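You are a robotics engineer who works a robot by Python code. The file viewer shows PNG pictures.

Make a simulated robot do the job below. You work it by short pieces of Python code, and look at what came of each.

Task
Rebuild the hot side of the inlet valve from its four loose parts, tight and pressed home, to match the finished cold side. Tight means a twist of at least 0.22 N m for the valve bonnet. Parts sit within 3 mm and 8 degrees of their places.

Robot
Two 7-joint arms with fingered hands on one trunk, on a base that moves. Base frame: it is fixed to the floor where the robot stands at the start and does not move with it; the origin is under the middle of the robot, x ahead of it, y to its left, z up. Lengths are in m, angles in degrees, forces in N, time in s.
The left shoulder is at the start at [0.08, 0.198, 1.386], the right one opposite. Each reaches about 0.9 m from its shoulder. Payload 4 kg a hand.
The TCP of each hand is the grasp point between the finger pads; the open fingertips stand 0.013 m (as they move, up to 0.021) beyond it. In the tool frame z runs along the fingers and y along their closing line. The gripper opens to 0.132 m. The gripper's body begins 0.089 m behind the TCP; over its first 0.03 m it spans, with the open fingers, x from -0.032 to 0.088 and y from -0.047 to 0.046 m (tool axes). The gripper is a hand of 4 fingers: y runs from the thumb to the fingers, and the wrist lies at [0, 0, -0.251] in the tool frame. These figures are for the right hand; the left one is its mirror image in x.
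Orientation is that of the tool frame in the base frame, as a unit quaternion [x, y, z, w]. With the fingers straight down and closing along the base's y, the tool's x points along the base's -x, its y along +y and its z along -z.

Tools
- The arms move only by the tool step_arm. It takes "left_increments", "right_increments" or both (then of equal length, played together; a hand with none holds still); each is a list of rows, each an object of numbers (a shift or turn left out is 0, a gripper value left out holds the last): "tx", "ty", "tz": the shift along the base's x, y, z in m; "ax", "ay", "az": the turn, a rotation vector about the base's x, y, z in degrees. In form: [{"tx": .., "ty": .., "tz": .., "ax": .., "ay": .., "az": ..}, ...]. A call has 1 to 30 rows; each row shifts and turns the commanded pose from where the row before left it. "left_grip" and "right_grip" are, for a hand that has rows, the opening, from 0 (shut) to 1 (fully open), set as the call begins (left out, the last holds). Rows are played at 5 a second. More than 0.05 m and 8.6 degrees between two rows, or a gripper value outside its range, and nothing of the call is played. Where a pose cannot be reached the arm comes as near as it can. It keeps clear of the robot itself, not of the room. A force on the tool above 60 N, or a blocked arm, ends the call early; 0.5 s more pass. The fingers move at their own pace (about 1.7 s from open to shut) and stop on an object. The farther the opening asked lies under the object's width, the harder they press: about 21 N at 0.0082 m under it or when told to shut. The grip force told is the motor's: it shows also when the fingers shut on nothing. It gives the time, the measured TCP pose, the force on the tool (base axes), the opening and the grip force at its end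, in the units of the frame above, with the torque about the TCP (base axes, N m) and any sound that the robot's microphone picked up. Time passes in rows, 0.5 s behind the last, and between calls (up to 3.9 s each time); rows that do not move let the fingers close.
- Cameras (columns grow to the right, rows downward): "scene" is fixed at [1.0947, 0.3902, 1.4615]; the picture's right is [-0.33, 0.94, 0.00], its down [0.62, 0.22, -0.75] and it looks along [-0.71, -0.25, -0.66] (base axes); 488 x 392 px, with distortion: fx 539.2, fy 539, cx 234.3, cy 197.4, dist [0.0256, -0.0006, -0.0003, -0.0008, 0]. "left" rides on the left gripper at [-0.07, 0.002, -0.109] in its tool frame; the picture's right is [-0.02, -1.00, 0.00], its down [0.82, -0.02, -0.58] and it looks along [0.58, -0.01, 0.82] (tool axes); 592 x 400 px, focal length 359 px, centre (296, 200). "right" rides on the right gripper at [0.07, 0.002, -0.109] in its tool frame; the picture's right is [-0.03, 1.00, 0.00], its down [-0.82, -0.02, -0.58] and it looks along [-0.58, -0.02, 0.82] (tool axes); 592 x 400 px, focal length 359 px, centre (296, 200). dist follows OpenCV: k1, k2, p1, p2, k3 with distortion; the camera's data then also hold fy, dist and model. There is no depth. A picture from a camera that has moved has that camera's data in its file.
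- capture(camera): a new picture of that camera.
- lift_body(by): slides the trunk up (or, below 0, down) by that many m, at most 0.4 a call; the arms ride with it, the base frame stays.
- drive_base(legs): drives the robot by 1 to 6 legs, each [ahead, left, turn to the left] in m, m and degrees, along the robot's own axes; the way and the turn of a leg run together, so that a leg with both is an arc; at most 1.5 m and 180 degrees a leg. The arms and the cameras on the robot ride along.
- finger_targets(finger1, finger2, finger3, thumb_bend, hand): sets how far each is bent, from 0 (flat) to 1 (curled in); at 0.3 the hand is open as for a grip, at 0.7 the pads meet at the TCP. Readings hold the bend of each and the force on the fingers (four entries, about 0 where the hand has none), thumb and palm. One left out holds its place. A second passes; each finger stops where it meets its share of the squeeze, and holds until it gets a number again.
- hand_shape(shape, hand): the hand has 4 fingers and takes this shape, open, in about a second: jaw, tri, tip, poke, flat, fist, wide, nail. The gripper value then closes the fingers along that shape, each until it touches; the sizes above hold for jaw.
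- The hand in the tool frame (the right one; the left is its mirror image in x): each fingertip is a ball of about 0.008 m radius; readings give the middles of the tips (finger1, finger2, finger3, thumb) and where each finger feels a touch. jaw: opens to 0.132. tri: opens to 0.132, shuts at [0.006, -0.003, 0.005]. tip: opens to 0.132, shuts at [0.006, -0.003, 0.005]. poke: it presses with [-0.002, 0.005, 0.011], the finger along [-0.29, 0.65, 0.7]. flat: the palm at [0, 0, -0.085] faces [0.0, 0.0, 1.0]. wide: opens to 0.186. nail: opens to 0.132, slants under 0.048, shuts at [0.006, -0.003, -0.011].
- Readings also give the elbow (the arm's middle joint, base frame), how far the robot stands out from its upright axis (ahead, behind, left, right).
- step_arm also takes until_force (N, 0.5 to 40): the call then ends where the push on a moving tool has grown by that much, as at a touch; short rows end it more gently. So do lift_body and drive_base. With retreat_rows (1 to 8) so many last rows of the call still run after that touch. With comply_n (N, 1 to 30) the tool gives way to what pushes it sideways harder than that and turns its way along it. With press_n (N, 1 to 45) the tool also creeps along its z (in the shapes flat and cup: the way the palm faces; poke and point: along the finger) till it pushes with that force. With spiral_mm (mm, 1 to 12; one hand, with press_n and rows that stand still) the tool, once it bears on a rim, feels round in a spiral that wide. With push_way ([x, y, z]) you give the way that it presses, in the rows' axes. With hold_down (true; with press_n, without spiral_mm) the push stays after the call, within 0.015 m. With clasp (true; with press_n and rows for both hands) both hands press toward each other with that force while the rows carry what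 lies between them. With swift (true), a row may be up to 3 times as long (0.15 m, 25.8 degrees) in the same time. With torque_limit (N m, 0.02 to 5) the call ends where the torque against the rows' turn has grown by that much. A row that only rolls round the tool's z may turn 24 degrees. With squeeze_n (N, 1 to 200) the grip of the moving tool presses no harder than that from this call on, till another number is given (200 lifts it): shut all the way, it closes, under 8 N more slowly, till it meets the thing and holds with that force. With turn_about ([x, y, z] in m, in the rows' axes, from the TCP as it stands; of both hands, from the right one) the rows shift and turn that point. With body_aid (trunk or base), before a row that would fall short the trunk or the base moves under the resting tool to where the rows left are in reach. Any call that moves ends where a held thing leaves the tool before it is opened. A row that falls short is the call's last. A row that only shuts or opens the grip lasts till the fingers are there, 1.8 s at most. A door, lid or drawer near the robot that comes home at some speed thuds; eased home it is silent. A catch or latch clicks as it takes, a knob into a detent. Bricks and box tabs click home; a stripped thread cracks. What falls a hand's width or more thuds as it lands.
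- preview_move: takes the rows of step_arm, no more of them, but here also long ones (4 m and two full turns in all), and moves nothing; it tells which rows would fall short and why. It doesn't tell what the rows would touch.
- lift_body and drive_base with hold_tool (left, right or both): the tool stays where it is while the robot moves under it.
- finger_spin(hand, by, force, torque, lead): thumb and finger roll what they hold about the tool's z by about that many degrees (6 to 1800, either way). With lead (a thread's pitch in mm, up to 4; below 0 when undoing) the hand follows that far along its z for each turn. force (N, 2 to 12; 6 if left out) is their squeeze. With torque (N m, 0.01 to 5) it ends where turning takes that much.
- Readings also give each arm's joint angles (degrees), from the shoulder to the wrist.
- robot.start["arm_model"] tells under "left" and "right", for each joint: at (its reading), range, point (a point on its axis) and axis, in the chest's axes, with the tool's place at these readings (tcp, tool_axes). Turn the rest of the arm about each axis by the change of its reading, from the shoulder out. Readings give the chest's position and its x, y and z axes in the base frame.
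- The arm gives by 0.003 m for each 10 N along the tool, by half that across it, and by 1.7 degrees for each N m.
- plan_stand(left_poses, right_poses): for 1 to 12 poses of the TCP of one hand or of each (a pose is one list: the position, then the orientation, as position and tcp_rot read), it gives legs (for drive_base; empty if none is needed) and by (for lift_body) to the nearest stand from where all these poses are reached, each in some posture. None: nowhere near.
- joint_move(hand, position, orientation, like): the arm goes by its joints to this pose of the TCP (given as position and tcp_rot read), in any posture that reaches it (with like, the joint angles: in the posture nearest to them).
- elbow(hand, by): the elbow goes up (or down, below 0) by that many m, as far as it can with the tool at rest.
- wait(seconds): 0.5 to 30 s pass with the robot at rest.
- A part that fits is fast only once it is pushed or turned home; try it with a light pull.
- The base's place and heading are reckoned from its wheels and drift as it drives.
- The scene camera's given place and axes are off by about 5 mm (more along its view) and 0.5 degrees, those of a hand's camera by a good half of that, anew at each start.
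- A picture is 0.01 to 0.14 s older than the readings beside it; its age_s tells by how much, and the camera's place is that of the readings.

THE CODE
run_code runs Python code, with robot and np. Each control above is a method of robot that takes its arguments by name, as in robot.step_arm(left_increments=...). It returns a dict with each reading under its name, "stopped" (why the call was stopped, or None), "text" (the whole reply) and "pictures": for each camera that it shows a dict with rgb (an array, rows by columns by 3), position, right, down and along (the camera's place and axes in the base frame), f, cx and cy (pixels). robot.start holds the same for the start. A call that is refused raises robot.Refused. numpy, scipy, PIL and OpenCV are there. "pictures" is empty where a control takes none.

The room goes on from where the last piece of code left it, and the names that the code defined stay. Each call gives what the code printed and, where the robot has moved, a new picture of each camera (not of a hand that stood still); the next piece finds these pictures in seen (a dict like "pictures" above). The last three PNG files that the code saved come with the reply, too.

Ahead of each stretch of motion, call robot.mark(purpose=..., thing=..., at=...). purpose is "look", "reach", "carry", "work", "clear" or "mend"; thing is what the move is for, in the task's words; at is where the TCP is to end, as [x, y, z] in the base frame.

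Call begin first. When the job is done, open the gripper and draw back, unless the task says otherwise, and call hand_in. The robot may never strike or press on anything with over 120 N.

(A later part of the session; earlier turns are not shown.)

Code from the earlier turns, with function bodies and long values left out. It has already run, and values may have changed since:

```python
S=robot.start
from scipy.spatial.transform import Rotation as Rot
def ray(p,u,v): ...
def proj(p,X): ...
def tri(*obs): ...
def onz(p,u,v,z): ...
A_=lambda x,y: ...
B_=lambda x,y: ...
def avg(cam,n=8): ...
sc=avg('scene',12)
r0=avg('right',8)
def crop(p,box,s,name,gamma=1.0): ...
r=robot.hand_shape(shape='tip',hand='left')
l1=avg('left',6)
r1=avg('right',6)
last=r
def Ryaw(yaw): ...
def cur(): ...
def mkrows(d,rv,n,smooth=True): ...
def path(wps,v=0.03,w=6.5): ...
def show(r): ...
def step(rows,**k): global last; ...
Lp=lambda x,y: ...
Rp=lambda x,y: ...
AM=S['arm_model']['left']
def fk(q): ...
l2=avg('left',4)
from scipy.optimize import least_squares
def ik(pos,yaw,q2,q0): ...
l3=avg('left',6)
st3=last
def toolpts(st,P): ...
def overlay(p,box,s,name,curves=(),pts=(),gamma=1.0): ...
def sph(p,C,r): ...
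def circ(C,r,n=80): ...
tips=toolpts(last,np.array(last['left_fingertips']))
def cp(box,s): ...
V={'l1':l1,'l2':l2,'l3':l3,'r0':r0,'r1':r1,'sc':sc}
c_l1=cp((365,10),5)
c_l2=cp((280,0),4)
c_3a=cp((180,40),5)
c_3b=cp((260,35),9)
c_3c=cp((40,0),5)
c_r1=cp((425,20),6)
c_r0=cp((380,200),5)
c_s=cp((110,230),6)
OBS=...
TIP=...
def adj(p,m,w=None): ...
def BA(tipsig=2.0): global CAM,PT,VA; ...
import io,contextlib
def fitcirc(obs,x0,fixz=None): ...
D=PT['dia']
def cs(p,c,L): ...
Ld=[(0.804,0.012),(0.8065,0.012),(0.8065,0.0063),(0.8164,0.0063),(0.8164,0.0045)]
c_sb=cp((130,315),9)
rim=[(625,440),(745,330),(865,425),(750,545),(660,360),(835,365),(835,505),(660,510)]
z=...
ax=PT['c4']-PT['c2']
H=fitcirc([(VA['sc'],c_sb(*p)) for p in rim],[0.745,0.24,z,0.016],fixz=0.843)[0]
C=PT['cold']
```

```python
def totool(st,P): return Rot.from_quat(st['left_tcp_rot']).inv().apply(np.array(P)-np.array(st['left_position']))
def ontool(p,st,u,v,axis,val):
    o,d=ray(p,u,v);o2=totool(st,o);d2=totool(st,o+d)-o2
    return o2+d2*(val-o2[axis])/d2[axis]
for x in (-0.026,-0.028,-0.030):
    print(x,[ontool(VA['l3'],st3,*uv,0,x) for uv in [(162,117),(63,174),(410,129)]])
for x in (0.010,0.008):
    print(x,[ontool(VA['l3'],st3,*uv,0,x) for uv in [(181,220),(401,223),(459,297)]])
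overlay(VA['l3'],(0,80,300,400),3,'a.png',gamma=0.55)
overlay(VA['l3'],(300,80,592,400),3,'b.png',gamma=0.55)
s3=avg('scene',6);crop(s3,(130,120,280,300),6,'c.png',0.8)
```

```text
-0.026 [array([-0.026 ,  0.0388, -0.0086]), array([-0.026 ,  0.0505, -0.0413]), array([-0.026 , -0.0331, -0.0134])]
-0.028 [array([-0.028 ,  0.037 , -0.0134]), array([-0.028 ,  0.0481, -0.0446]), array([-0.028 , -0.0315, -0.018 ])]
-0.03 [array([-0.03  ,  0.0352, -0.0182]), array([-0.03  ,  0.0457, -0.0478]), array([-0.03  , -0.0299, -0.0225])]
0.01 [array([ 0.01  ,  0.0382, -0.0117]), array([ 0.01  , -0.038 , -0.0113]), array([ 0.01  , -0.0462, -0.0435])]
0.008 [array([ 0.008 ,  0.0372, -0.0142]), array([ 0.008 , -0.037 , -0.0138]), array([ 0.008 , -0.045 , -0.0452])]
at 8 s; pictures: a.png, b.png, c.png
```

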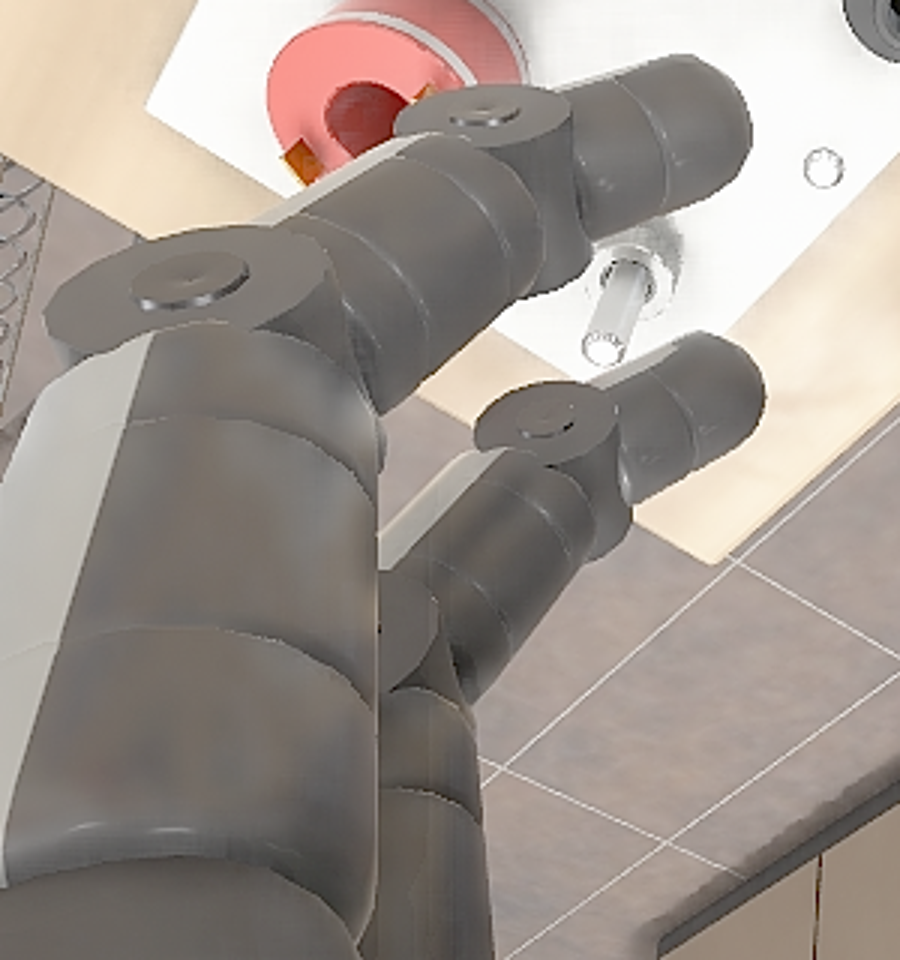

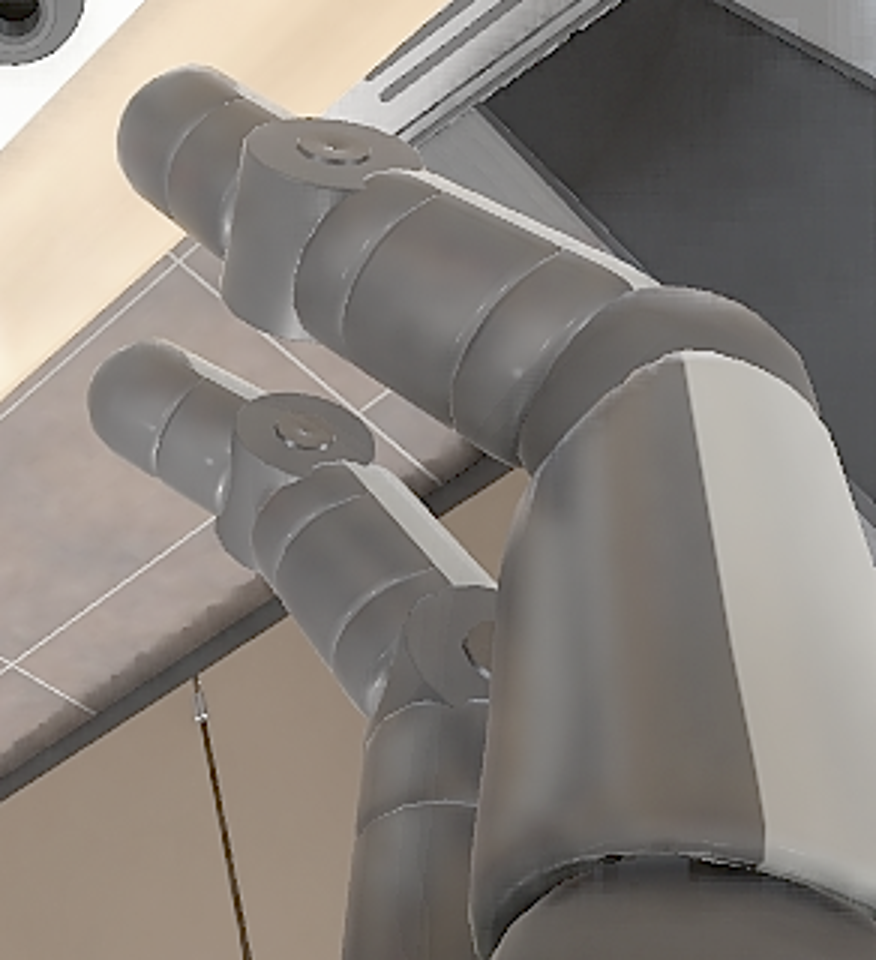

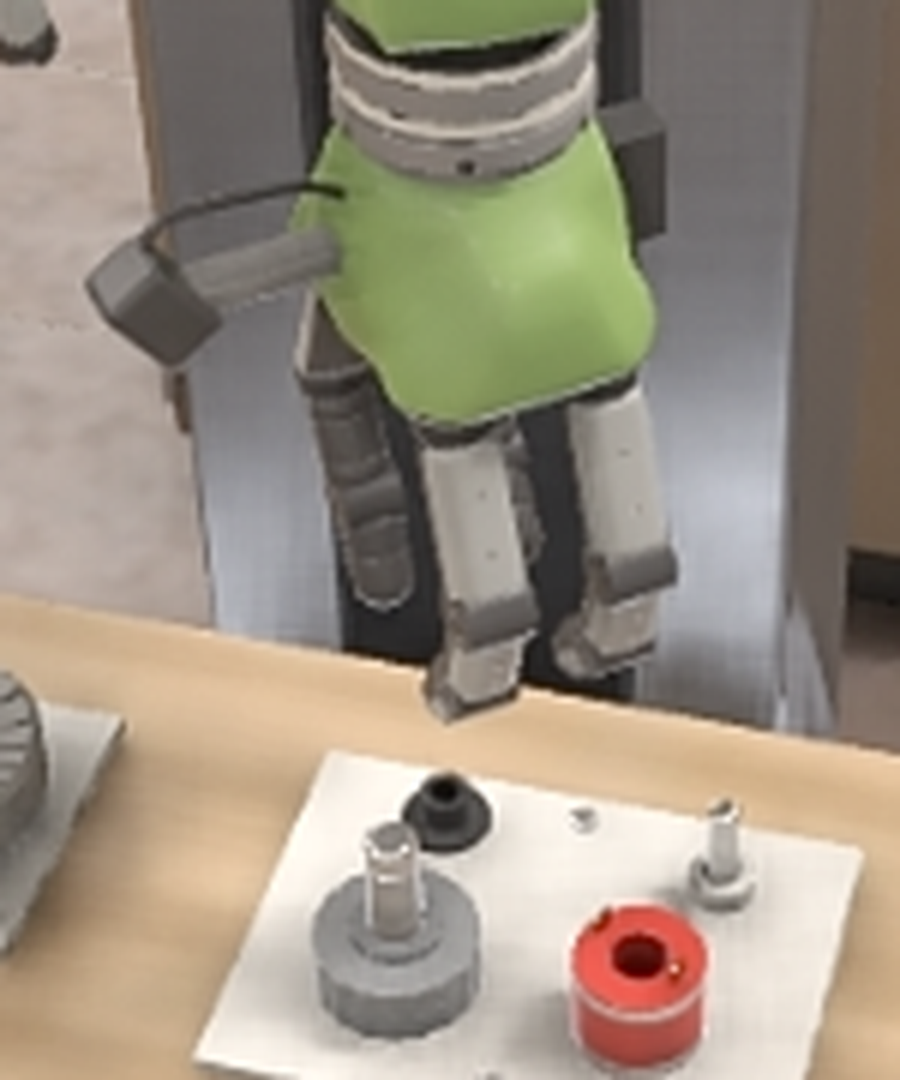

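```python
def tcp_for(P,yaw,off=(-0.018,0,0.0055)): return np.array(P)-Ryaw(yaw).apply(off)
def look(n=4):
    p=avg('left',n);return adj(p,CAM[0])
t=tcp_for([D[0],D[1],0.819],-45);print(t)
robot.mark(purpose="reach",thing="diaphragm",at=[float(t[0]),float(t[1]),0.8205])
step(path([(t+[0,0,0.025],-45,0.014),(t,-45,0.007)]))
l4=look();st4=last
Ld=[(0.804,0.0125),(0.807,0.0125),(0.807,0.0068),(0.8164,0.0068),(0.8164,0.0043)]
tp=toolpts(last,np.array(last['left_fingertips']))
overlay(l4,(200,60,400,200),5,'a.png',cs(l4,D,Ld)+[sph(l4,c,0.008) for c in tp],gamma=0.6)
```

```text
[0.5273 0.1659 0.8245]
t 10.0 stopped None
 pos [0.5266, 0.166, 0.8247] yaw/tilt [-44.9222   0.5112  -0.0367] F [0.5, 0.6, 0.2] T [-0.03, 0.0, 0.02]
 w 0.0288 grip 0.1 ff [0.0, 0.0, 0.0, 0.1, 0.0, 0.0] bend [0.61, 0.61, 0.61, 0.61]
 tips [[-0.018, 0.0221, 0.0066], [0.0184, 0.0221, 0.0062], [0.0186, -0.0217, 0.0056], [-0.018, -0.0232, 0.0047]]
 q [-7.5, -39.0, 43.1, 90.5, 39.1, -116.7, 91.5]
 > left joints allow a turn about the tool's z of: [260.0, -80.0]
 > stops so far: 1
at 10 s; pictures: scene, left, a.png
```

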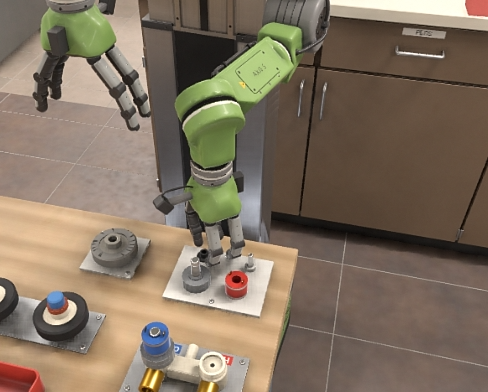

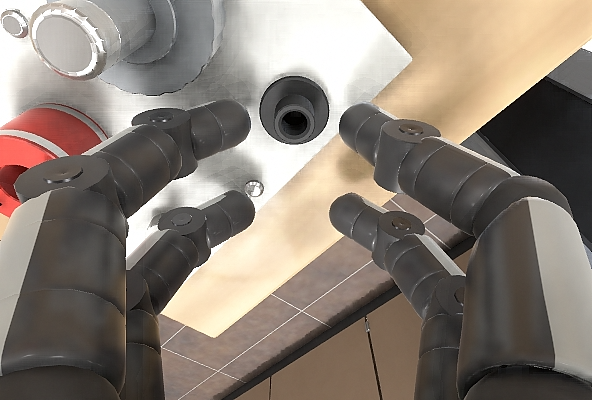

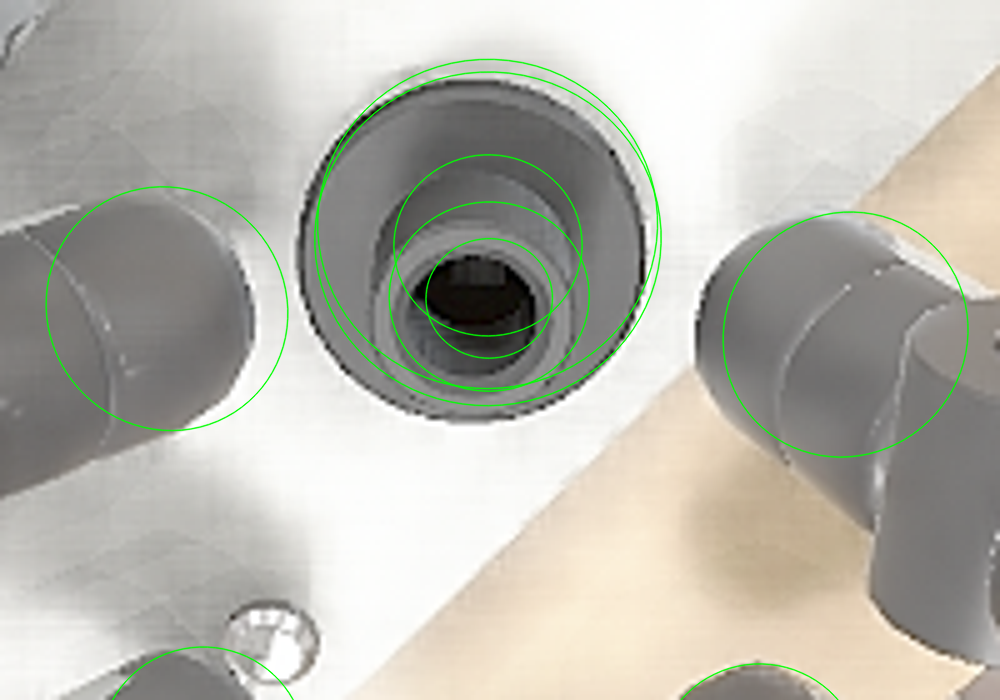

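```python
def camintool(p,st):
    R=Rot.from_quat(st['left_tcp_rot']).inv()
    return R.apply(p['position']-np.array(st['left_position'])),R.apply(p['right']),R.apply(p['along'])
raw4=avg('left',1)
for p,st in ((S['pictures']['left'],S),(l1,r),(l3,st3),(st3['pictures']['left'],st3),(raw4,st4),(st4['pictures']['left'],st4),(seen['left'],st4)):
    print(*camintool(p,st),p['position'])
x=robot.capture(camera='left');print(x['text'],x['taken'])
```

```text
Traceback (most recent call last):
  File "code18", line 6, in <module>
    for p,st in ((S['pictures']['left'],S),(l1,r),(l3,st3),(st3['pictures']['left'],st3),(raw4,st4),(st4['pictures']['left'],st4),(seen['left'],st4)):
                                                            ~~~~~~~~~~~~~~~^^^^^^^^
KeyError: 'left'
at 10 s; pictures: none, as the robot has not moved
```

```python
for p,st in ((S['pictures']['left'],S),(l1,r),(l3,st3),(raw4,st4),(seen['left'],st4)):
    print(*camintool(p,st),p['position'])
x=robot.capture(camera='left');print(x['text'],x['taken'])
```

```text
[-0.0703  0.0008 -0.1099] [-0.0238 -0.9997  0.0005] [ 0.5767 -0.0133  0.8169] [0.4791 0.3384 1.0955]
[-0.0699  0.0009 -0.1092] [-0.0265 -0.9997 -0.0005] [ 0.5747 -0.0156  0.8182] [0.6793 0.3395 1.0963]
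[-0.0705  0.0006 -0.1097] [-0.0258 -0.9998 -0.0003] [ 0.5796 -0.0151  0.8148] [0.5849 0.1155 0.9986]
[-0.0689  0.0019 -0.1084] [-0.0244 -0.9998  0.002 ] [ 0.5771 -0.0124  0.8167] [0.5777 0.1188 0.9327]
[-0.0689  0.0019 -0.1084] [-0.0244 -0.9998  0.002 ] [ 0.5771 -0.0124  0.8167] [0.5777 0.1188 0.9327]
taken
at 10 s; pictures: none, as the robot has not moved
```

```python
rows=[dict(tz=-0.002,tx=0.0002,ty=0.0)]*2+[dict(tz=-0.0008)]*9
step(rows,until_force=2.0)
l5=look();st5=last
overlay(l5,(200,60,400,200),5,'a.png',cs(l5,D,Ld),gamma=0.6)
print(l5['position'],camintool(avg('left',1),last))
```

```text
t 11.3 stopped stopped in row 4 (left hand): the force on the tool changed by as much as was asked; the commanded pose now lies on the row's line, as far along as the tool got
 pos [0.5276, 0.1671, 0.8219] yaw/tilt [-44.9224   0.3615   0.0254] F [0.8, -0.6, 1.6] T [0.04, -0.01, -0.02]
 w 0.0293 grip 0.0 ff [0.3, 0.9, 0.0, 0.0, 0.0, 0.1] bend [0.61, 0.61, 0.61, 0.61]
 tips [[-0.0181, 0.0227, 0.0053], [0.0174, 0.0227, 0.0054], [0.0186, -0.0217, 0.0056], [-0.018, -0.0232, 0.0047]]
 q [-7.4, -38.5, 42.5, 90.0, 38.5, -115.8, 90.9]
 > left_touch: [[-0.0216, 0.0223, 0.014], [0.0156, 0.0223, 0.015], -, -]
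 > left joints allow a turn about the tool's z of: [260.0, -80.0]
 > stops so far: 1
 > stopped in row 4 (left hand): the force on the tool changed by as much as was asked; the commanded pose now lies on the row's line, as far along as the tool got
[0.5782 0.1208 0.9277] (array([-0.0706,  0.0024, -0.1069]), array([-0.0248, -0.9997,  0.0013]), array([ 0.5772, -0.0132,  0.8164]))
at 11 s; pictures: scene, left, a.png
```

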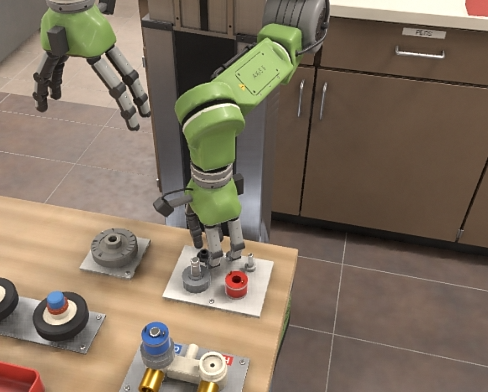

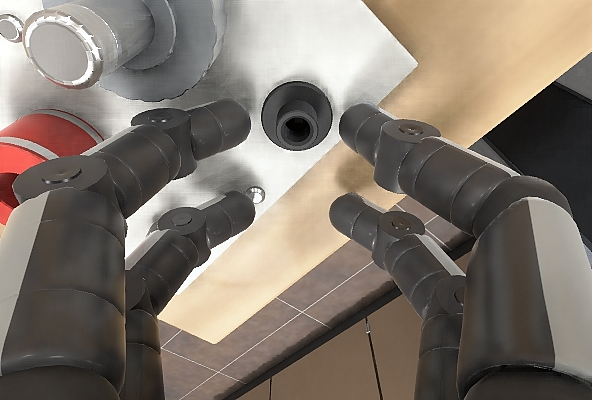

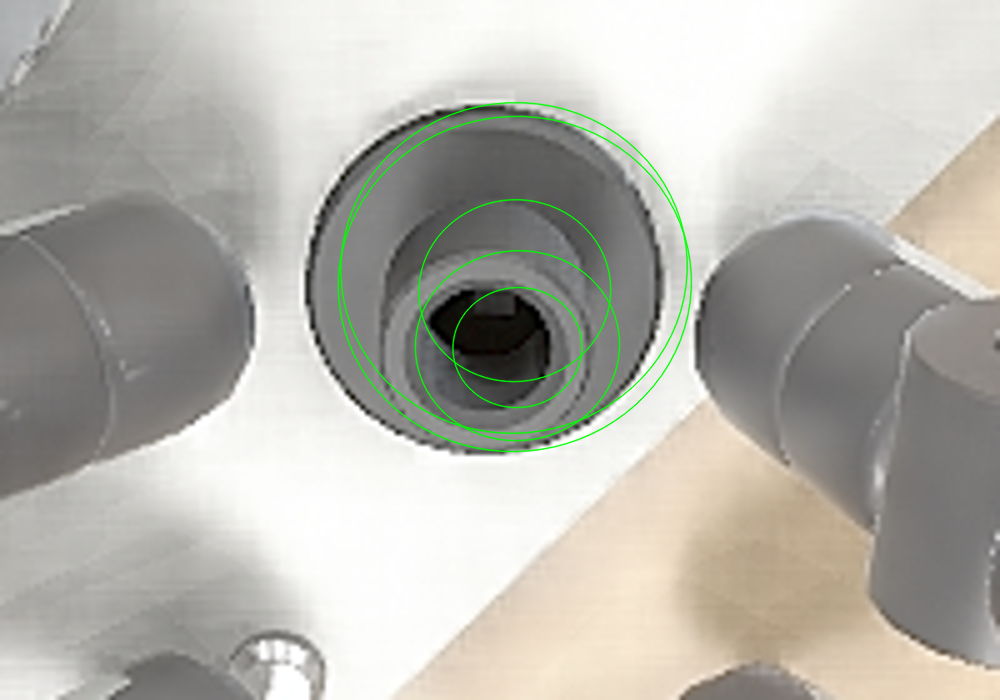

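```python
step([dict(tz=0.0025,tx=-0.0005,ty=-0.0005)])
step([dict()],left_grip=0.0,squeeze_n=7)
l6=look();st6=last
overlay(l6,(200,60,400,230),5,'a.png',gamma=0.6)
```

```text
t 11.8 stopped None
 pos [0.5273, 0.1674, 0.8232] yaw/tilt [-44.9222   0.5112  -0.0367] F [0.7, 0.0, 1.0] T [-0.01, 0.0, -0.02]
 w 0.0291 grip 0.1 ff [0.1, 0.0, 0.0, 0.1, 0.0, 0.0] bend [0.61, 0.61, 0.61, 0.61]
 tips [[-0.0183, 0.0234, 0.0044], [0.0174, 0.0227, 0.0054], [0.0186, -0.0217, 0.0056], [-0.018, -0.0232, 0.0047]]
 q [-7.5, -38.8, 43.0, 90.3, 38.9, -116.4, 91.3]
 > left joints allow a turn about the tool's z of: [270.0, -80.0]
 > stops so far: 1
t 13.1 stopped None
 pos [0.5273, 0.1675, 0.8232] yaw/tilt [-44.9222   0.5112  -0.0367] F [-0.1, -0.6, 0.1] T [0.03, 0.01, 0.02]
 w 0.0075 grip 7.6 ff [4.0, 0.0, 0.0, 0.0, 4.1, 0.1] bend [0.66, 0.67, 0.72, 0.68]
 tips [[-0.0175, 0.0142, 0.0062], [0.0173, 0.0146, 0.0041], [0.0189, -0.0037, 0.0043], [-0.0176, -0.0118, 0.0055]]
 q [-7.4, -38.8, 43.0, 90.3, 38.9, -116.4, 91.3]
 > left_mean force: [-0.1, 0.06, 0.2]
 > left_touch: [[-0.0191, 0.0098, 0.0101], -, -, [-0.0176, -0.0069, 0.0057]]
 > left joints allow a turn about the tool's z of: [270.0, -80.0]
 > stops so far: 1
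at 13 s; pictures: scene, left, a.png
```

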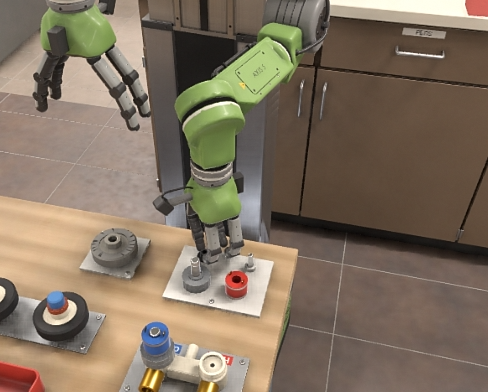

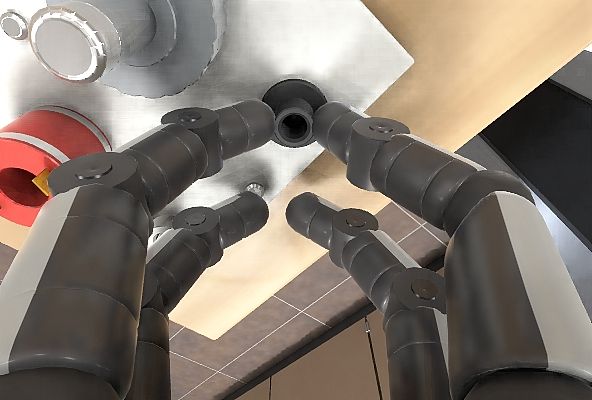

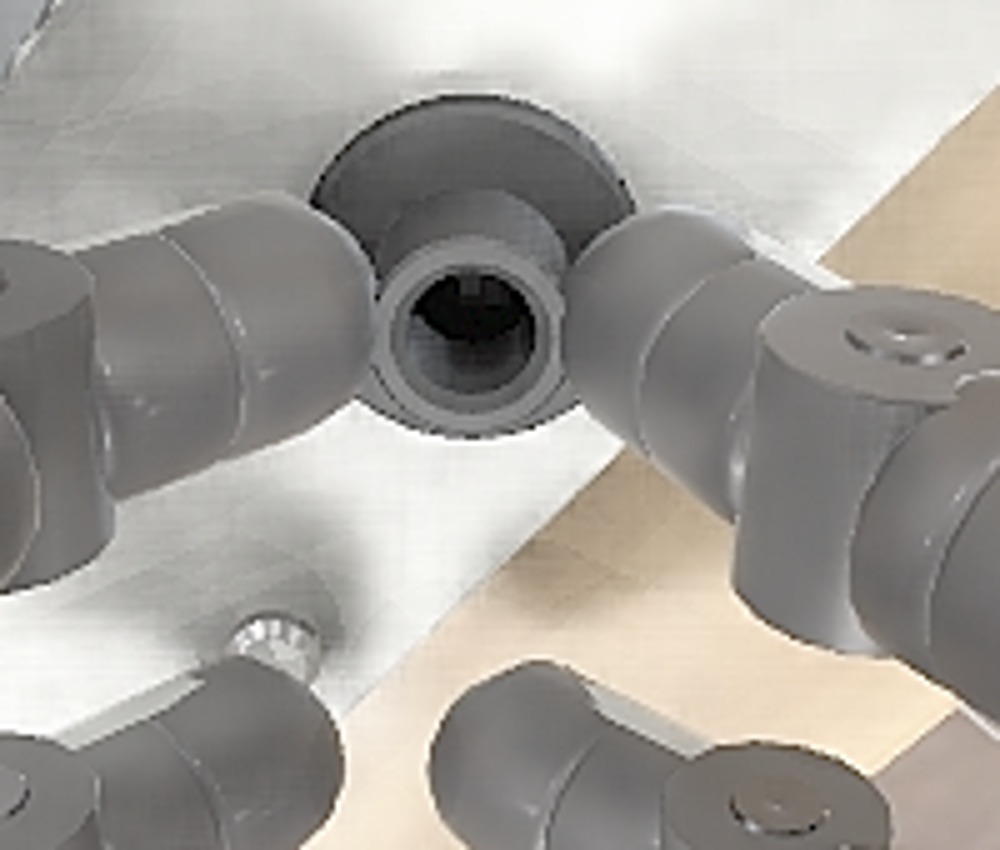

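```python
H=np.array([0.7412,0.2450,0.844])
t=tcp_for([H[0],H[1],0.88],-45)
robot.mark(purpose="carry",thing="diaphragm",at=[float(t[0]),float(t[1]),0.857])
p,_=cur()
rows=path([(p+[0,0,0.016],-45,0.008),(p+[0.003,0.003,0.05],-45,0.017),(p+[0.025,0.02,0.075],-45,0.02),(t+[-0.025,-0.005,0.012],-45,0.024),(t,-45,0.014)])
print(len(rows),robot.preview_move(left_increments=rows)['text'])
step(rows)
l7=look();st7=last
overlay(l7,(170,10,420,210),5,'a.png',cs(l7,H,[(0.844,0.017),(0.844,0.0135)]),gamma=1)
```

```text
18 every row is in reach
left fingertips at the last pose, as now bent (base frame): [[0.75, 0.253, 0.881], [0.725, 0.279, 0.882], [0.712, 0.266, 0.882], [0.732, 0.235, 0.882]]
t 16.7 stopped stopped in row 16 (left hand): the held thing left the tool; the commanded pose is now the measured one
 pos [0.6882, 0.2428, 0.8986] yaw/tilt [-45.0282   0.2555  -0.0181] F [0.3, 0.1, -0.3] T [-0.03, 0.01, 0.0]
 w 0.0001 grip 0.2 ff [0.0, 0.0, 0.0, 0.0, 0.0, 0.1] bend [0.7, 0.68, 0.71, 0.7]
 tips [[-0.0176, 0.006, 0.0069], [0.0185, 0.0111, 0.0048], [0.0182, -0.0042, 0.0063], [-0.0182, -0.0066, 0.0057]]
 q [6.4, -10.7, 50.8, 64.3, 48.3, -131.9, 86.9]
 > left joints allow a turn about the tool's z of: [270.0, -90.0]
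 > heard: thud
 > stops so far: 1
 > stopped in row 16 (left hand): the held thing left the tool; the commanded pose is now the measured one
at 17 s; pictures: scene, left, a.png
```

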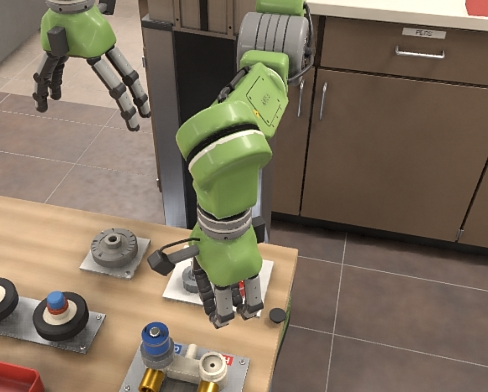

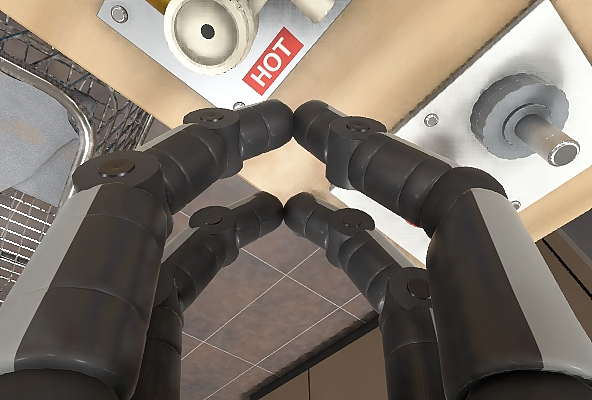

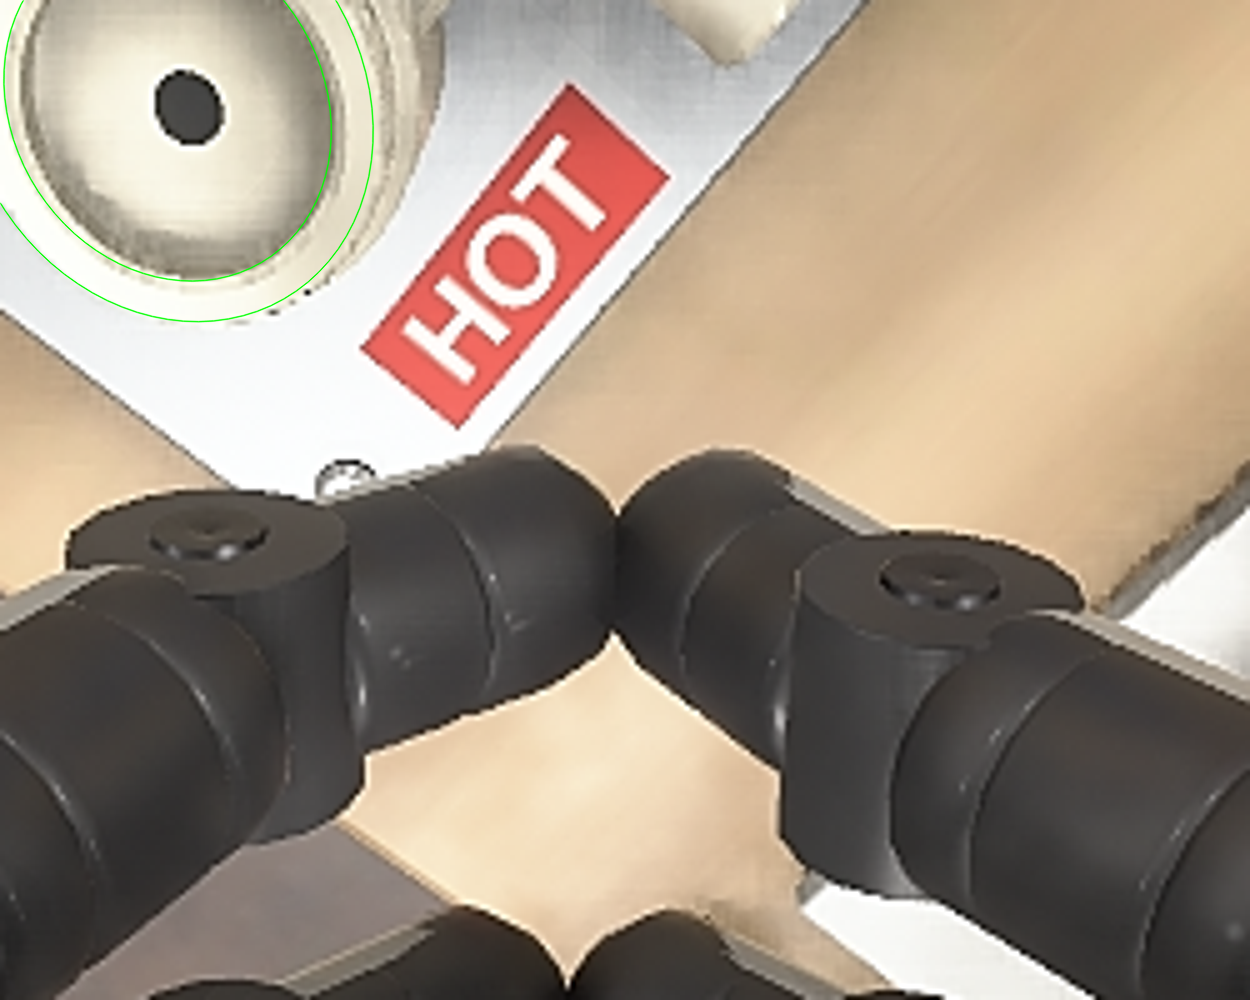

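```python
s7=adj(avg('scene',16),CAM[2])
crop(s7,(250,290,305,345),16,'a.png',0.6)
crop(s7,(160,240,310,392),6,'b.png',1)
for z in (0.802,0.808,0.814): print(onz(s7,277,315,z))
r7=adj(avg('right',4),CAM[1]);crop(r7,(400,0,592,200),5,'c.png')
```

```text
[0.6119 0.2977 0.802 ]
[0.6163 0.2986 0.808 ]
[0.6207 0.2994 0.814 ]
at 17 s; pictures: a.png, b.png, c.png
```

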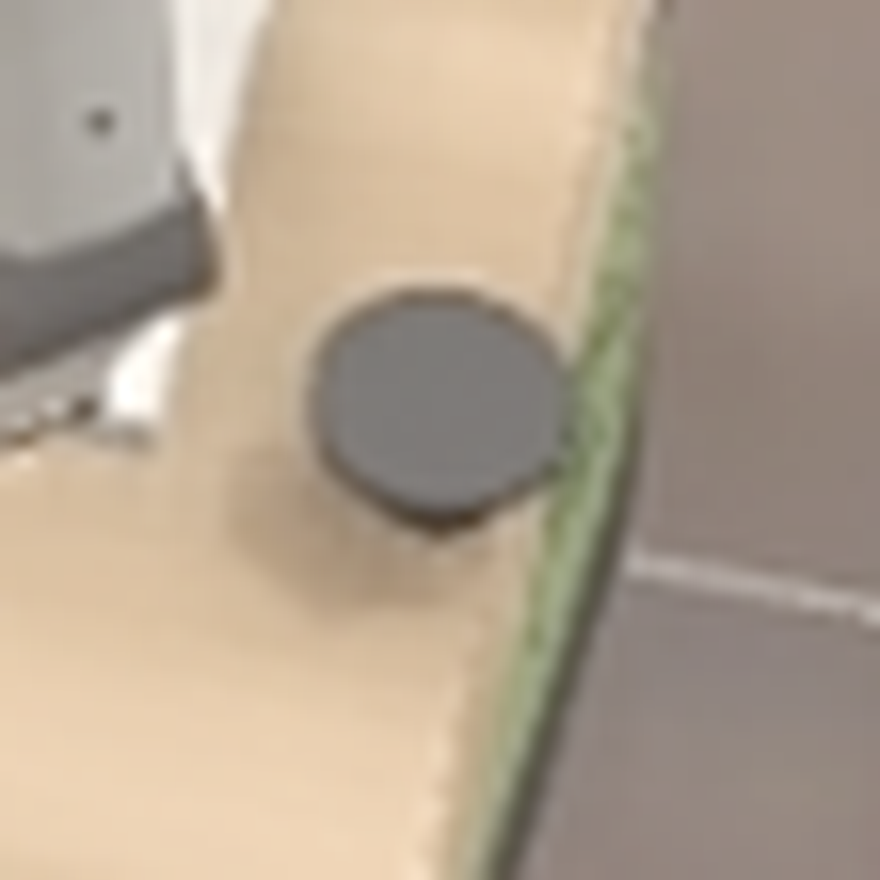

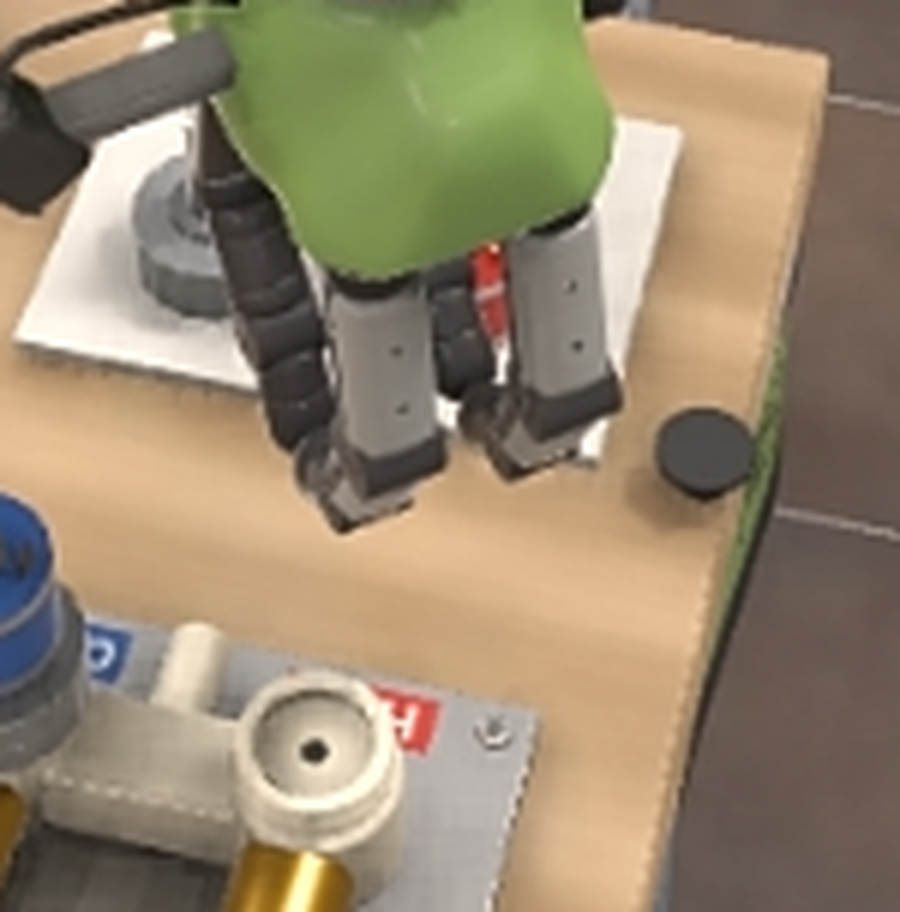

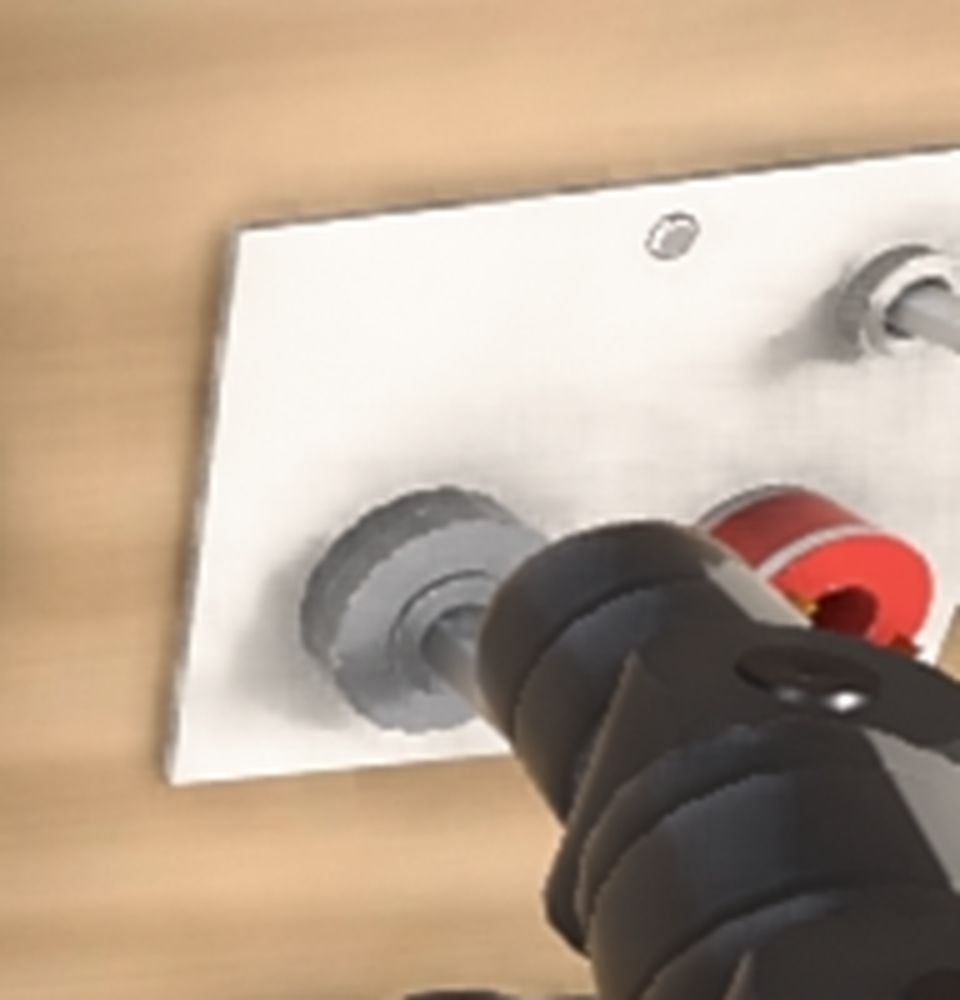

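```python
def Rpose(psi,th,rho): return Ryaw(psi)*Rot.from_euler('y',-th,degrees=True)*Rot.from_euler('z',rho,degrees=True)
PN=np.array([-0.018,0,0.0055])
c7=cp((250,290),16)
pts=[(310,405),(435,285),(575,400),(345,320),(530,322),(350,490),(535,485)]
for z in (0.8125,0.8145): print(fitcirc([(s7,c7(*p)) for p in pts],[0.62,0.3,z,0.0125],fixz=z))
c7b=cp((160,240),6)
for uv in [(828,60),(775,350),(715,600),(660,900)]: print('edge',onz(s7,*c7b(*uv),0.8))
crop(l7,(0,0,360,260),3,'a.png',0.8)
print('nipple',tri((VA['sc'],*c_sb(570,275)),(VA['r0'],*cp((405,305),10)(503,155))))
print('brass',onz(VA['sc'],208,390,0.82),onz(VA['sc'],146,391,0.82),onz(VA['sc'],*c_sb(150,680),0.82))
print('caster',onz(adj(l2,CAM[0]),25,40,0.03),onz(VA['r0'],440,148,0.03))
for z in (0.6,0.7,0.8): print('rim',z,[onz(l7,*uv,z) for uv in [(0,65),(60,100),(85,145),(68,200)]])
lim=np.array(AM['range'])
def ik7(P,R,q0,dz=0,w=1e-4):
    tp=np.array(P)-np.array(last['chest position'])-[0,0,dz]
    def f(q):
        p,Rm,_=fk(q);return np.r_[(p-tp)*10,(Rot.from_matrix(Rm)*R.inv()).as_rotvec(),w*(q-q0)]
    s=least_squares(f,np.clip(q0,lim[:,0]+1.1,lim[:,1]-1.1),bounds=(lim[:,0]+1,lim[:,1]-1));return s.x,np.linalg.norm(s.fun[:6])
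U=np.array([0.620,0.299,0.813]);Hs=np.array([0.741,0.245,0.853])
for dz in (0,-0.1):
  for psi in (-45,-55):
    for sg in (1,-1):
        q=np.array(last['left_joint angles'],float);out=[]
        P0=cur()[0]+Ryaw(-45).apply(PN)
        keys=[(P0,-45,0,0),(U+[0,0,0.11],psi,83,180*sg),(U,psi,83,180*sg),(U+[0.04,-0.03,0.09],psi,80,180*sg),(U+[0.04,-0.03,0.125],psi,80,0),(Hs,psi,80,0)]
        for a,b in zip(keys[:-1],keys[1:]):
            em=0
            for s in np.linspace(0,1,9)[1:]:
                P,ps,th,ro=[np.array(x)*(1-s)+np.array(y)*s for x,y in zip(a,b)]
                R=Rpose(ps,th,ro);q,e=ik7(P-R.apply(PN),R,q,dz);em=max(em,e)
            out.append((np.round(q).astype(int).tolist(),round(em,3)))
        print(dz,psi,sg,out)
```

```text
(array([0.6189, 0.2991, 0.8125, 0.0125]), np.float64(0.39))
(array([0.6203, 0.2994, 0.8145, 0.0125]), np.float64(0.39))
edge [0.4701 0.2943 0.8   ]
edge [0.5737 0.306  0.8   ]
edge [0.6509 0.3113 0.8   ]
edge [0.7294 0.3202 0.8   ]
nipple (array([0.7083, 0.203 , 0.8144]), [0.0001, 0.0001])
brass [0.7669 0.2481 0.82  ] [0.7939 0.1735 0.82  ] [0.7927 0.1733 0.82  ]
caster [0.6926 1.0225 0.03  ] [0.8314 0.4604 0.03  ]
rim 0.6 [array([0.8816, 0.5024, 0.6   ]), array([0.8183, 0.4929, 0.6   ]), array([0.7703, 0.5257, 0.6   ]), array([0.7454, 0.6209, 0.6   ])]
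rim 0.7 [array([0.8459, 0.4275, 0.7   ]), array([0.7982, 0.4204, 0.7   ]), array([0.7619, 0.4451, 0.7   ]), array([0.7431, 0.5169, 0.7   ])]
rim 0.8 [array([0.8102, 0.3527, 0.8   ]), array([0.778 , 0.3478, 0.8   ]), array([0.7535, 0.3645, 0.8   ]), array([0.7409, 0.413 , 0.8   ])]
0 -45 1 [([60, -8, 12, 78, 128, -131, -142], np.float64(0.0)), ([60, 8, -1, 52, 119, -123, -171], np.float64(0.0)), ([51, -7, 10, 78, 117, -115, -152], np.float64(0.0)), ([52, -16, 30, 63, 117, -116, 25], np.float64(0.0)), ([39, 9, 11, 38, 113, -96, -1], np.float64(0.0))]
0 -45 -1 [([61, -38, 91, 3, 115, -112, 171], np.float64(0.224)), ([60, 0, 40, 3, 113, -117, 171], np.float64(0.205)), ([51, -32, 85, 3, 114, -103, 171], np.float64(0.137)), ([52, -25, 55, 40, 116, -114, 17], np.float64(0.0)), ([39, 6, 26, 22, 114, -95, -7], np.float64(0.0))]
0 -55 1 [([58, -1, 13, 69, 136, -144, -135], np.float64(0.0)), ([58, 23, -12, 44, 118, -131, -171], np.float64(0.008)), ([49, 6, -1, 76, 123, -128, -146], np.float64(0.0)), ([50, 0, 12, 68, 124, -129, 33], np.float64(0.0)), ([39, 32, -8, 28, 113, -105, -5], np.float64(0.0))]
0 -55 -1 [([59, -31, 86, 3, 115, -118, 171], np.float64(0.317)), ([58, 20, 19, 3, 111, -124, 171], np.float64(0.294)), ([50, -23, 78, 3, 113, -110, 171], np.float64(0.223)), ([50, -12, 45, 39, 120, -126, 24], np.float64(0.0)), ([39, 29, 1, 18, 113, -105, -8], np.float64(0.0))]
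-0.1 -45 1 [([60, -14, 21, 93, 135, -134, -122], np.float64(0.0)), ([60, -7, 10, 77, 127, -130, -144], np.float64(0.0)), ([51, -14, 19, 93, 122, -120, -131], np.float64(0.0)), ([52, -25, 42, 77, 121, -120, 44], np.float64(0.0)), ([39, -9, 29, 60, 112, -99, 21], np.float64(0.0))]
-0.1 -45 -1 [([60, -56, 94, 28, 128, -111, 171], np.float64(0.496)), ([61, -35, 87, 3, 115, -112, 171], np.float64(0.456)), ([50, -47, 94, 16, 125, -105, 171], np.float64(0.373)), ([52, -36, 67, 56, 119, -118, 35], np.float64(0.112)), ([39, -16, 49, 41, 112, -98, 15], np.float64(0.0))]
-0.1 -55 1 [([58, -8, 23, 83, 148, -150, -112], np.float64(0.0)), ([58, 1, 10, 68, 135, -144, -138], np.float64(0.0)), ([49, -6, 20, 85, 131, -133, -125], np.float64(0.0)), ([50, -18, 45, 65, 130, -134, 49], np.float64(0.0)), ([39, 1, 28, 48, 116, -112, 23], np.float64(0.0))]
-0.1 -55 -1 [([59, -36, 94, 3, 132, -126, 171], np.float64(0.561)), ([59, -28, 82, 3, 115, -119, 171], np.float64(0.515)), ([50, -35, 94, 3, 125, -115, 171], np.float64(0.422)), ([50, -26, 67, 44, 126, -131, 40], np.float64(0.143)), ([39, -4, 44, 32, 115, -111, 17], np.float64(0.0))]
at 17 s; pictures: a.png
```

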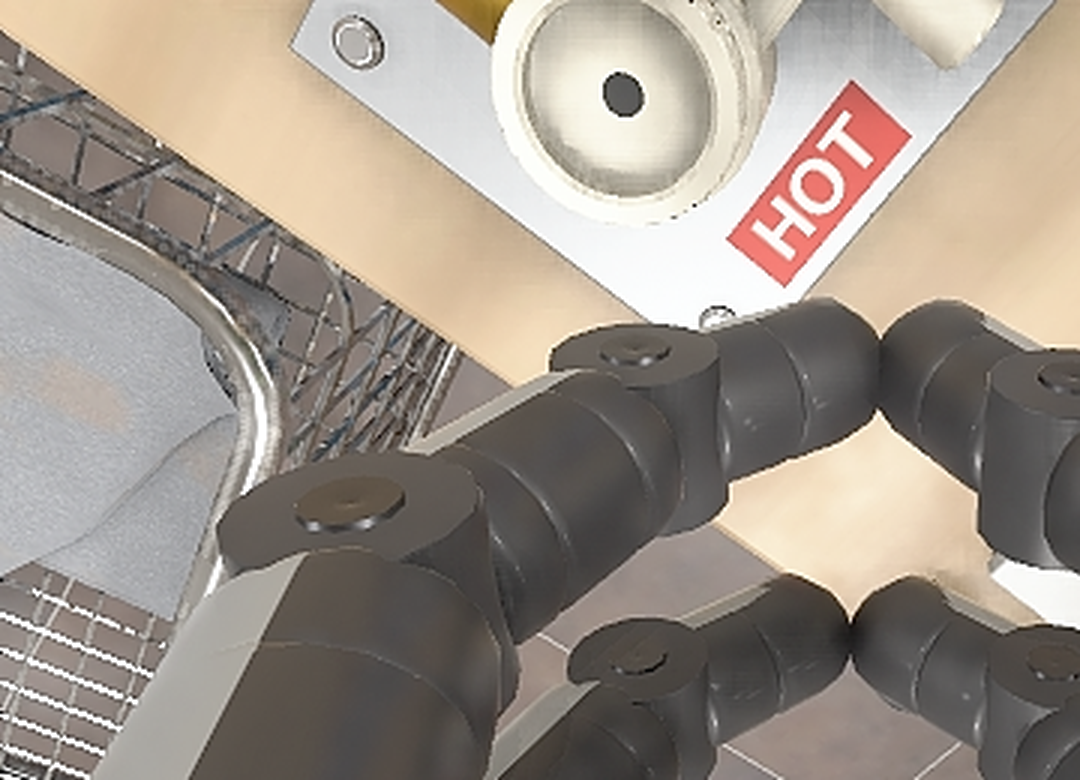

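```python
def handpts(tn=0.022,tf=0.022):
    out=[]
    for x,t in ((-0.018,tn),(0.018,tf)):
        for s in (1,-1):
            J=np.array([[t,0.0058],[0.037+(t-0.0222)*0.62,-0.0135],[0.047+(t-0.0222)*0.27,-0.045],[0.034,-0.09]]);rr=[0.008,0.0095,0.011,0.012]
            for i in range(3):
                for a in np.linspace(0,1,7):
                    y,z=J[i]*(1-a)+J[i+1]*a;out.append([x,s*y,z,rr[i]*(1-a)+rr[i+1]*a])
    for x in (-0.025,0,0.025):
        for y in np.linspace(-0.037,0.037,5):
            for z in (-0.099,-0.12): out.append([x,y,z,0.011])
    out+= [[-0.072,0,-0.113,0.022],[-0.05,0,-0.125,0.012],[0,0,-0.16,0.045],[0,0,-0.2,0.05],[0,0,-0.251,0.055],[0.04,0,-0.155,0.02]]
    return np.array(out)
ex=np.array([0.9963,0.0863]);ey=np.array([-0.0863,0.9963])
def box(c,h,z0,z1): return ('b',np.array(c),np.array(h),z0,z1)
def cyl(c,r,z0,z1): return ('c',np.array(c[:2]),r,z0,z1)
OB={'table':box(np.array([0.470,0.2945])+0.4*ex-0.5*ey,(0.4,0.5),0.76,0.802),'tray':box((0.5745,0.193),(0.056,0.0765),0.8,0.806),
'plate':box((0.749,0.208),(0.046,0.087),0.8,0.807),'hot':cyl(H,0.018,0.8,0.846),'hotb':cyl(H,0.021,0.8,0.834),'coldb':cyl(C,0.022,0.8,0.853),'cold':cyl(C,0.0175,0.8,0.892),
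'bridge':box((0.7445,0.2075),(0.012,0.03),0.8,0.828),'nip':box((0.722,0.204),(0.015,0.007),0.8,0.824),'brass':box((0.777,0.248),(0.02,0.012),0.8,0.832),
'bon':cyl(PT['bon'],0.022,0.8,0.823),'tube':cyl(PT['bon'],0.007,0.8,0.859),'coil':cyl((0.589,0.2245),0.0175,0.8,0.842),'plg':cyl(PT['plg'],0.004,0.8,0.838)}
def clear(poses,hp,skip=()):
    res={}
    for k,(p,R) in enumerate(poses):
        W=p+R.apply(hp[:,:3])
        for n,(ty,c,h,z0,z1) in OB.items():
            if n in skip: continue
            d=W[:,:2]-c
            dh=np.maximum(np.linalg.norm(d,axis=1)-h,0) if ty=='c' else np.linalg.norm(np.maximum(np.abs(np.stack([d@ex,d@ey],1))-h,0),axis=1)
            dz=np.maximum(np.maximum(W[:,2]-z1,z0-W[:,2]),0);m=np.hypot(dh,dz)-hp[:,3];i=m.argmin()
            if n not in res or m[i]<res[n][0]: res[n]=(round(float(m[i]),4),k,hp[i,:3].round(3).tolist())
    return sorted([(v[0],n,v[1],v[2]) for n,v in res.items()])[:4]
def keyposes(keys,ns,off=PN,ease=0.4):
    out=[]
    for a,b,n in zip(keys[:-1],keys[1:],ns):
        s_=np.linspace(0,1,n+1)[1:];s_=(1-ease)*s_+ease*(3*s_**2-2*s_**3)
        for s in s_:
            P,ps,th,ro=[np.array(x)*(1-s)+np.array(y)*s for x,y in zip(a,b)]
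            R=Rpose(ps,th,ro);out.append((P-R.apply(off),R))
    return out
def torows(poses,start=None):
    p,R=start or cur();rows=[]
    for t,Rt in poses:
        rows.append(dict(zip(('tx','ty','tz','ax','ay','az'),map(float,np.r_[t-p,(Rt*R.inv()).as_rotvec(degrees=True)]))));p,R=t,Rt
    return rows
def maxrow(rows): return max(np.linalg.norm([r['tx'],r['ty'],r['tz']]) for r in rows),max(np.linalg.norm([r['ax'],r['ay'],r['az']]) for r in rows)
P0=cur()[0]+Ryaw(-45).apply(PN)
pa=keyposes([(P0,-45,0,0),(U+[-0.008,0.012,0.11],-55,85,180)],[30])
rowsA=torows(pa);print(maxrow(rowsA),clear(pa,handpts(0.026,0.026)))
print(robot.preview_move(left_increments=rowsA)['text'])
pb=keyposes([(U+[-0.008,0.012,0.11],-55,85,180),(U,-55,85,180)],[10]);print(clear(pb,handpts(0.026,0.061)))
pc=keyposes([(U,-55,85,180),(U+[0.03,-0.025,0.065],-55,82,180),(U+[0.03,-0.025,0.101],-55,82,0),(Hs+[0,0,0.05],-55,82,0),(Hs,-55,82,0)],[6,12,5,5])
print(clear(pc[3:-3],handpts(0.021,0.061)));print(clear(pc[-3:],handpts(0.021,0.061)))
```

```text
(np.float64(0.005429804793406381), np.float64(8.234376247224784)) [(0.0397, 'hot', 0, [-0.018, 0.026, 0.006]), (0.0515, 'hotb', 0, [-0.018, 0.026, 0.006]), (0.0561, 'cold', 0, [-0.018, -0.026, 0.006]), (0.0596, 'bridge', 0, [-0.018, 0.026, 0.006])]
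every row is in reach
left fingertips at the last pose, as now bent (base frame): [[0.605, 0.307, 0.923], [0.603, 0.303, 0.959], [0.616, 0.311, 0.959], [0.615, 0.315, 0.923]]
[(0.003, 'table', 9, [-0.018, 0.026, 0.006]), (0.0058, 'tray', 9, [-0.018, 0.026, 0.006]), (0.0159, 'coil', 9, [0.018, 0.061, 0.006]), (0.0334, 'plg', 9, [0.018, 0.061, 0.006])]
[(0.0159, 'coil', 12, [0.018, -0.061, 0.006]), (0.02, 'brass', 21, [0.018, 0.061, 0.006]), (0.0211, 'table', 9, [0.018, -0.061, 0.006]), (0.0226, 'nip', 21, [0.018, -0.061, 0.006])]
[(-0.0005, 'hot', 2, [-0.018, 0.021, 0.006]), (0.0023, 'plate', 2, [0.018, 0.061, 0.006]), (0.0073, 'table', 2, [0.018, 0.061, 0.006]), (0.0106, 'nip', 2, [0.018, -0.061, 0.006])]
at 17 s; pictures: scene
```

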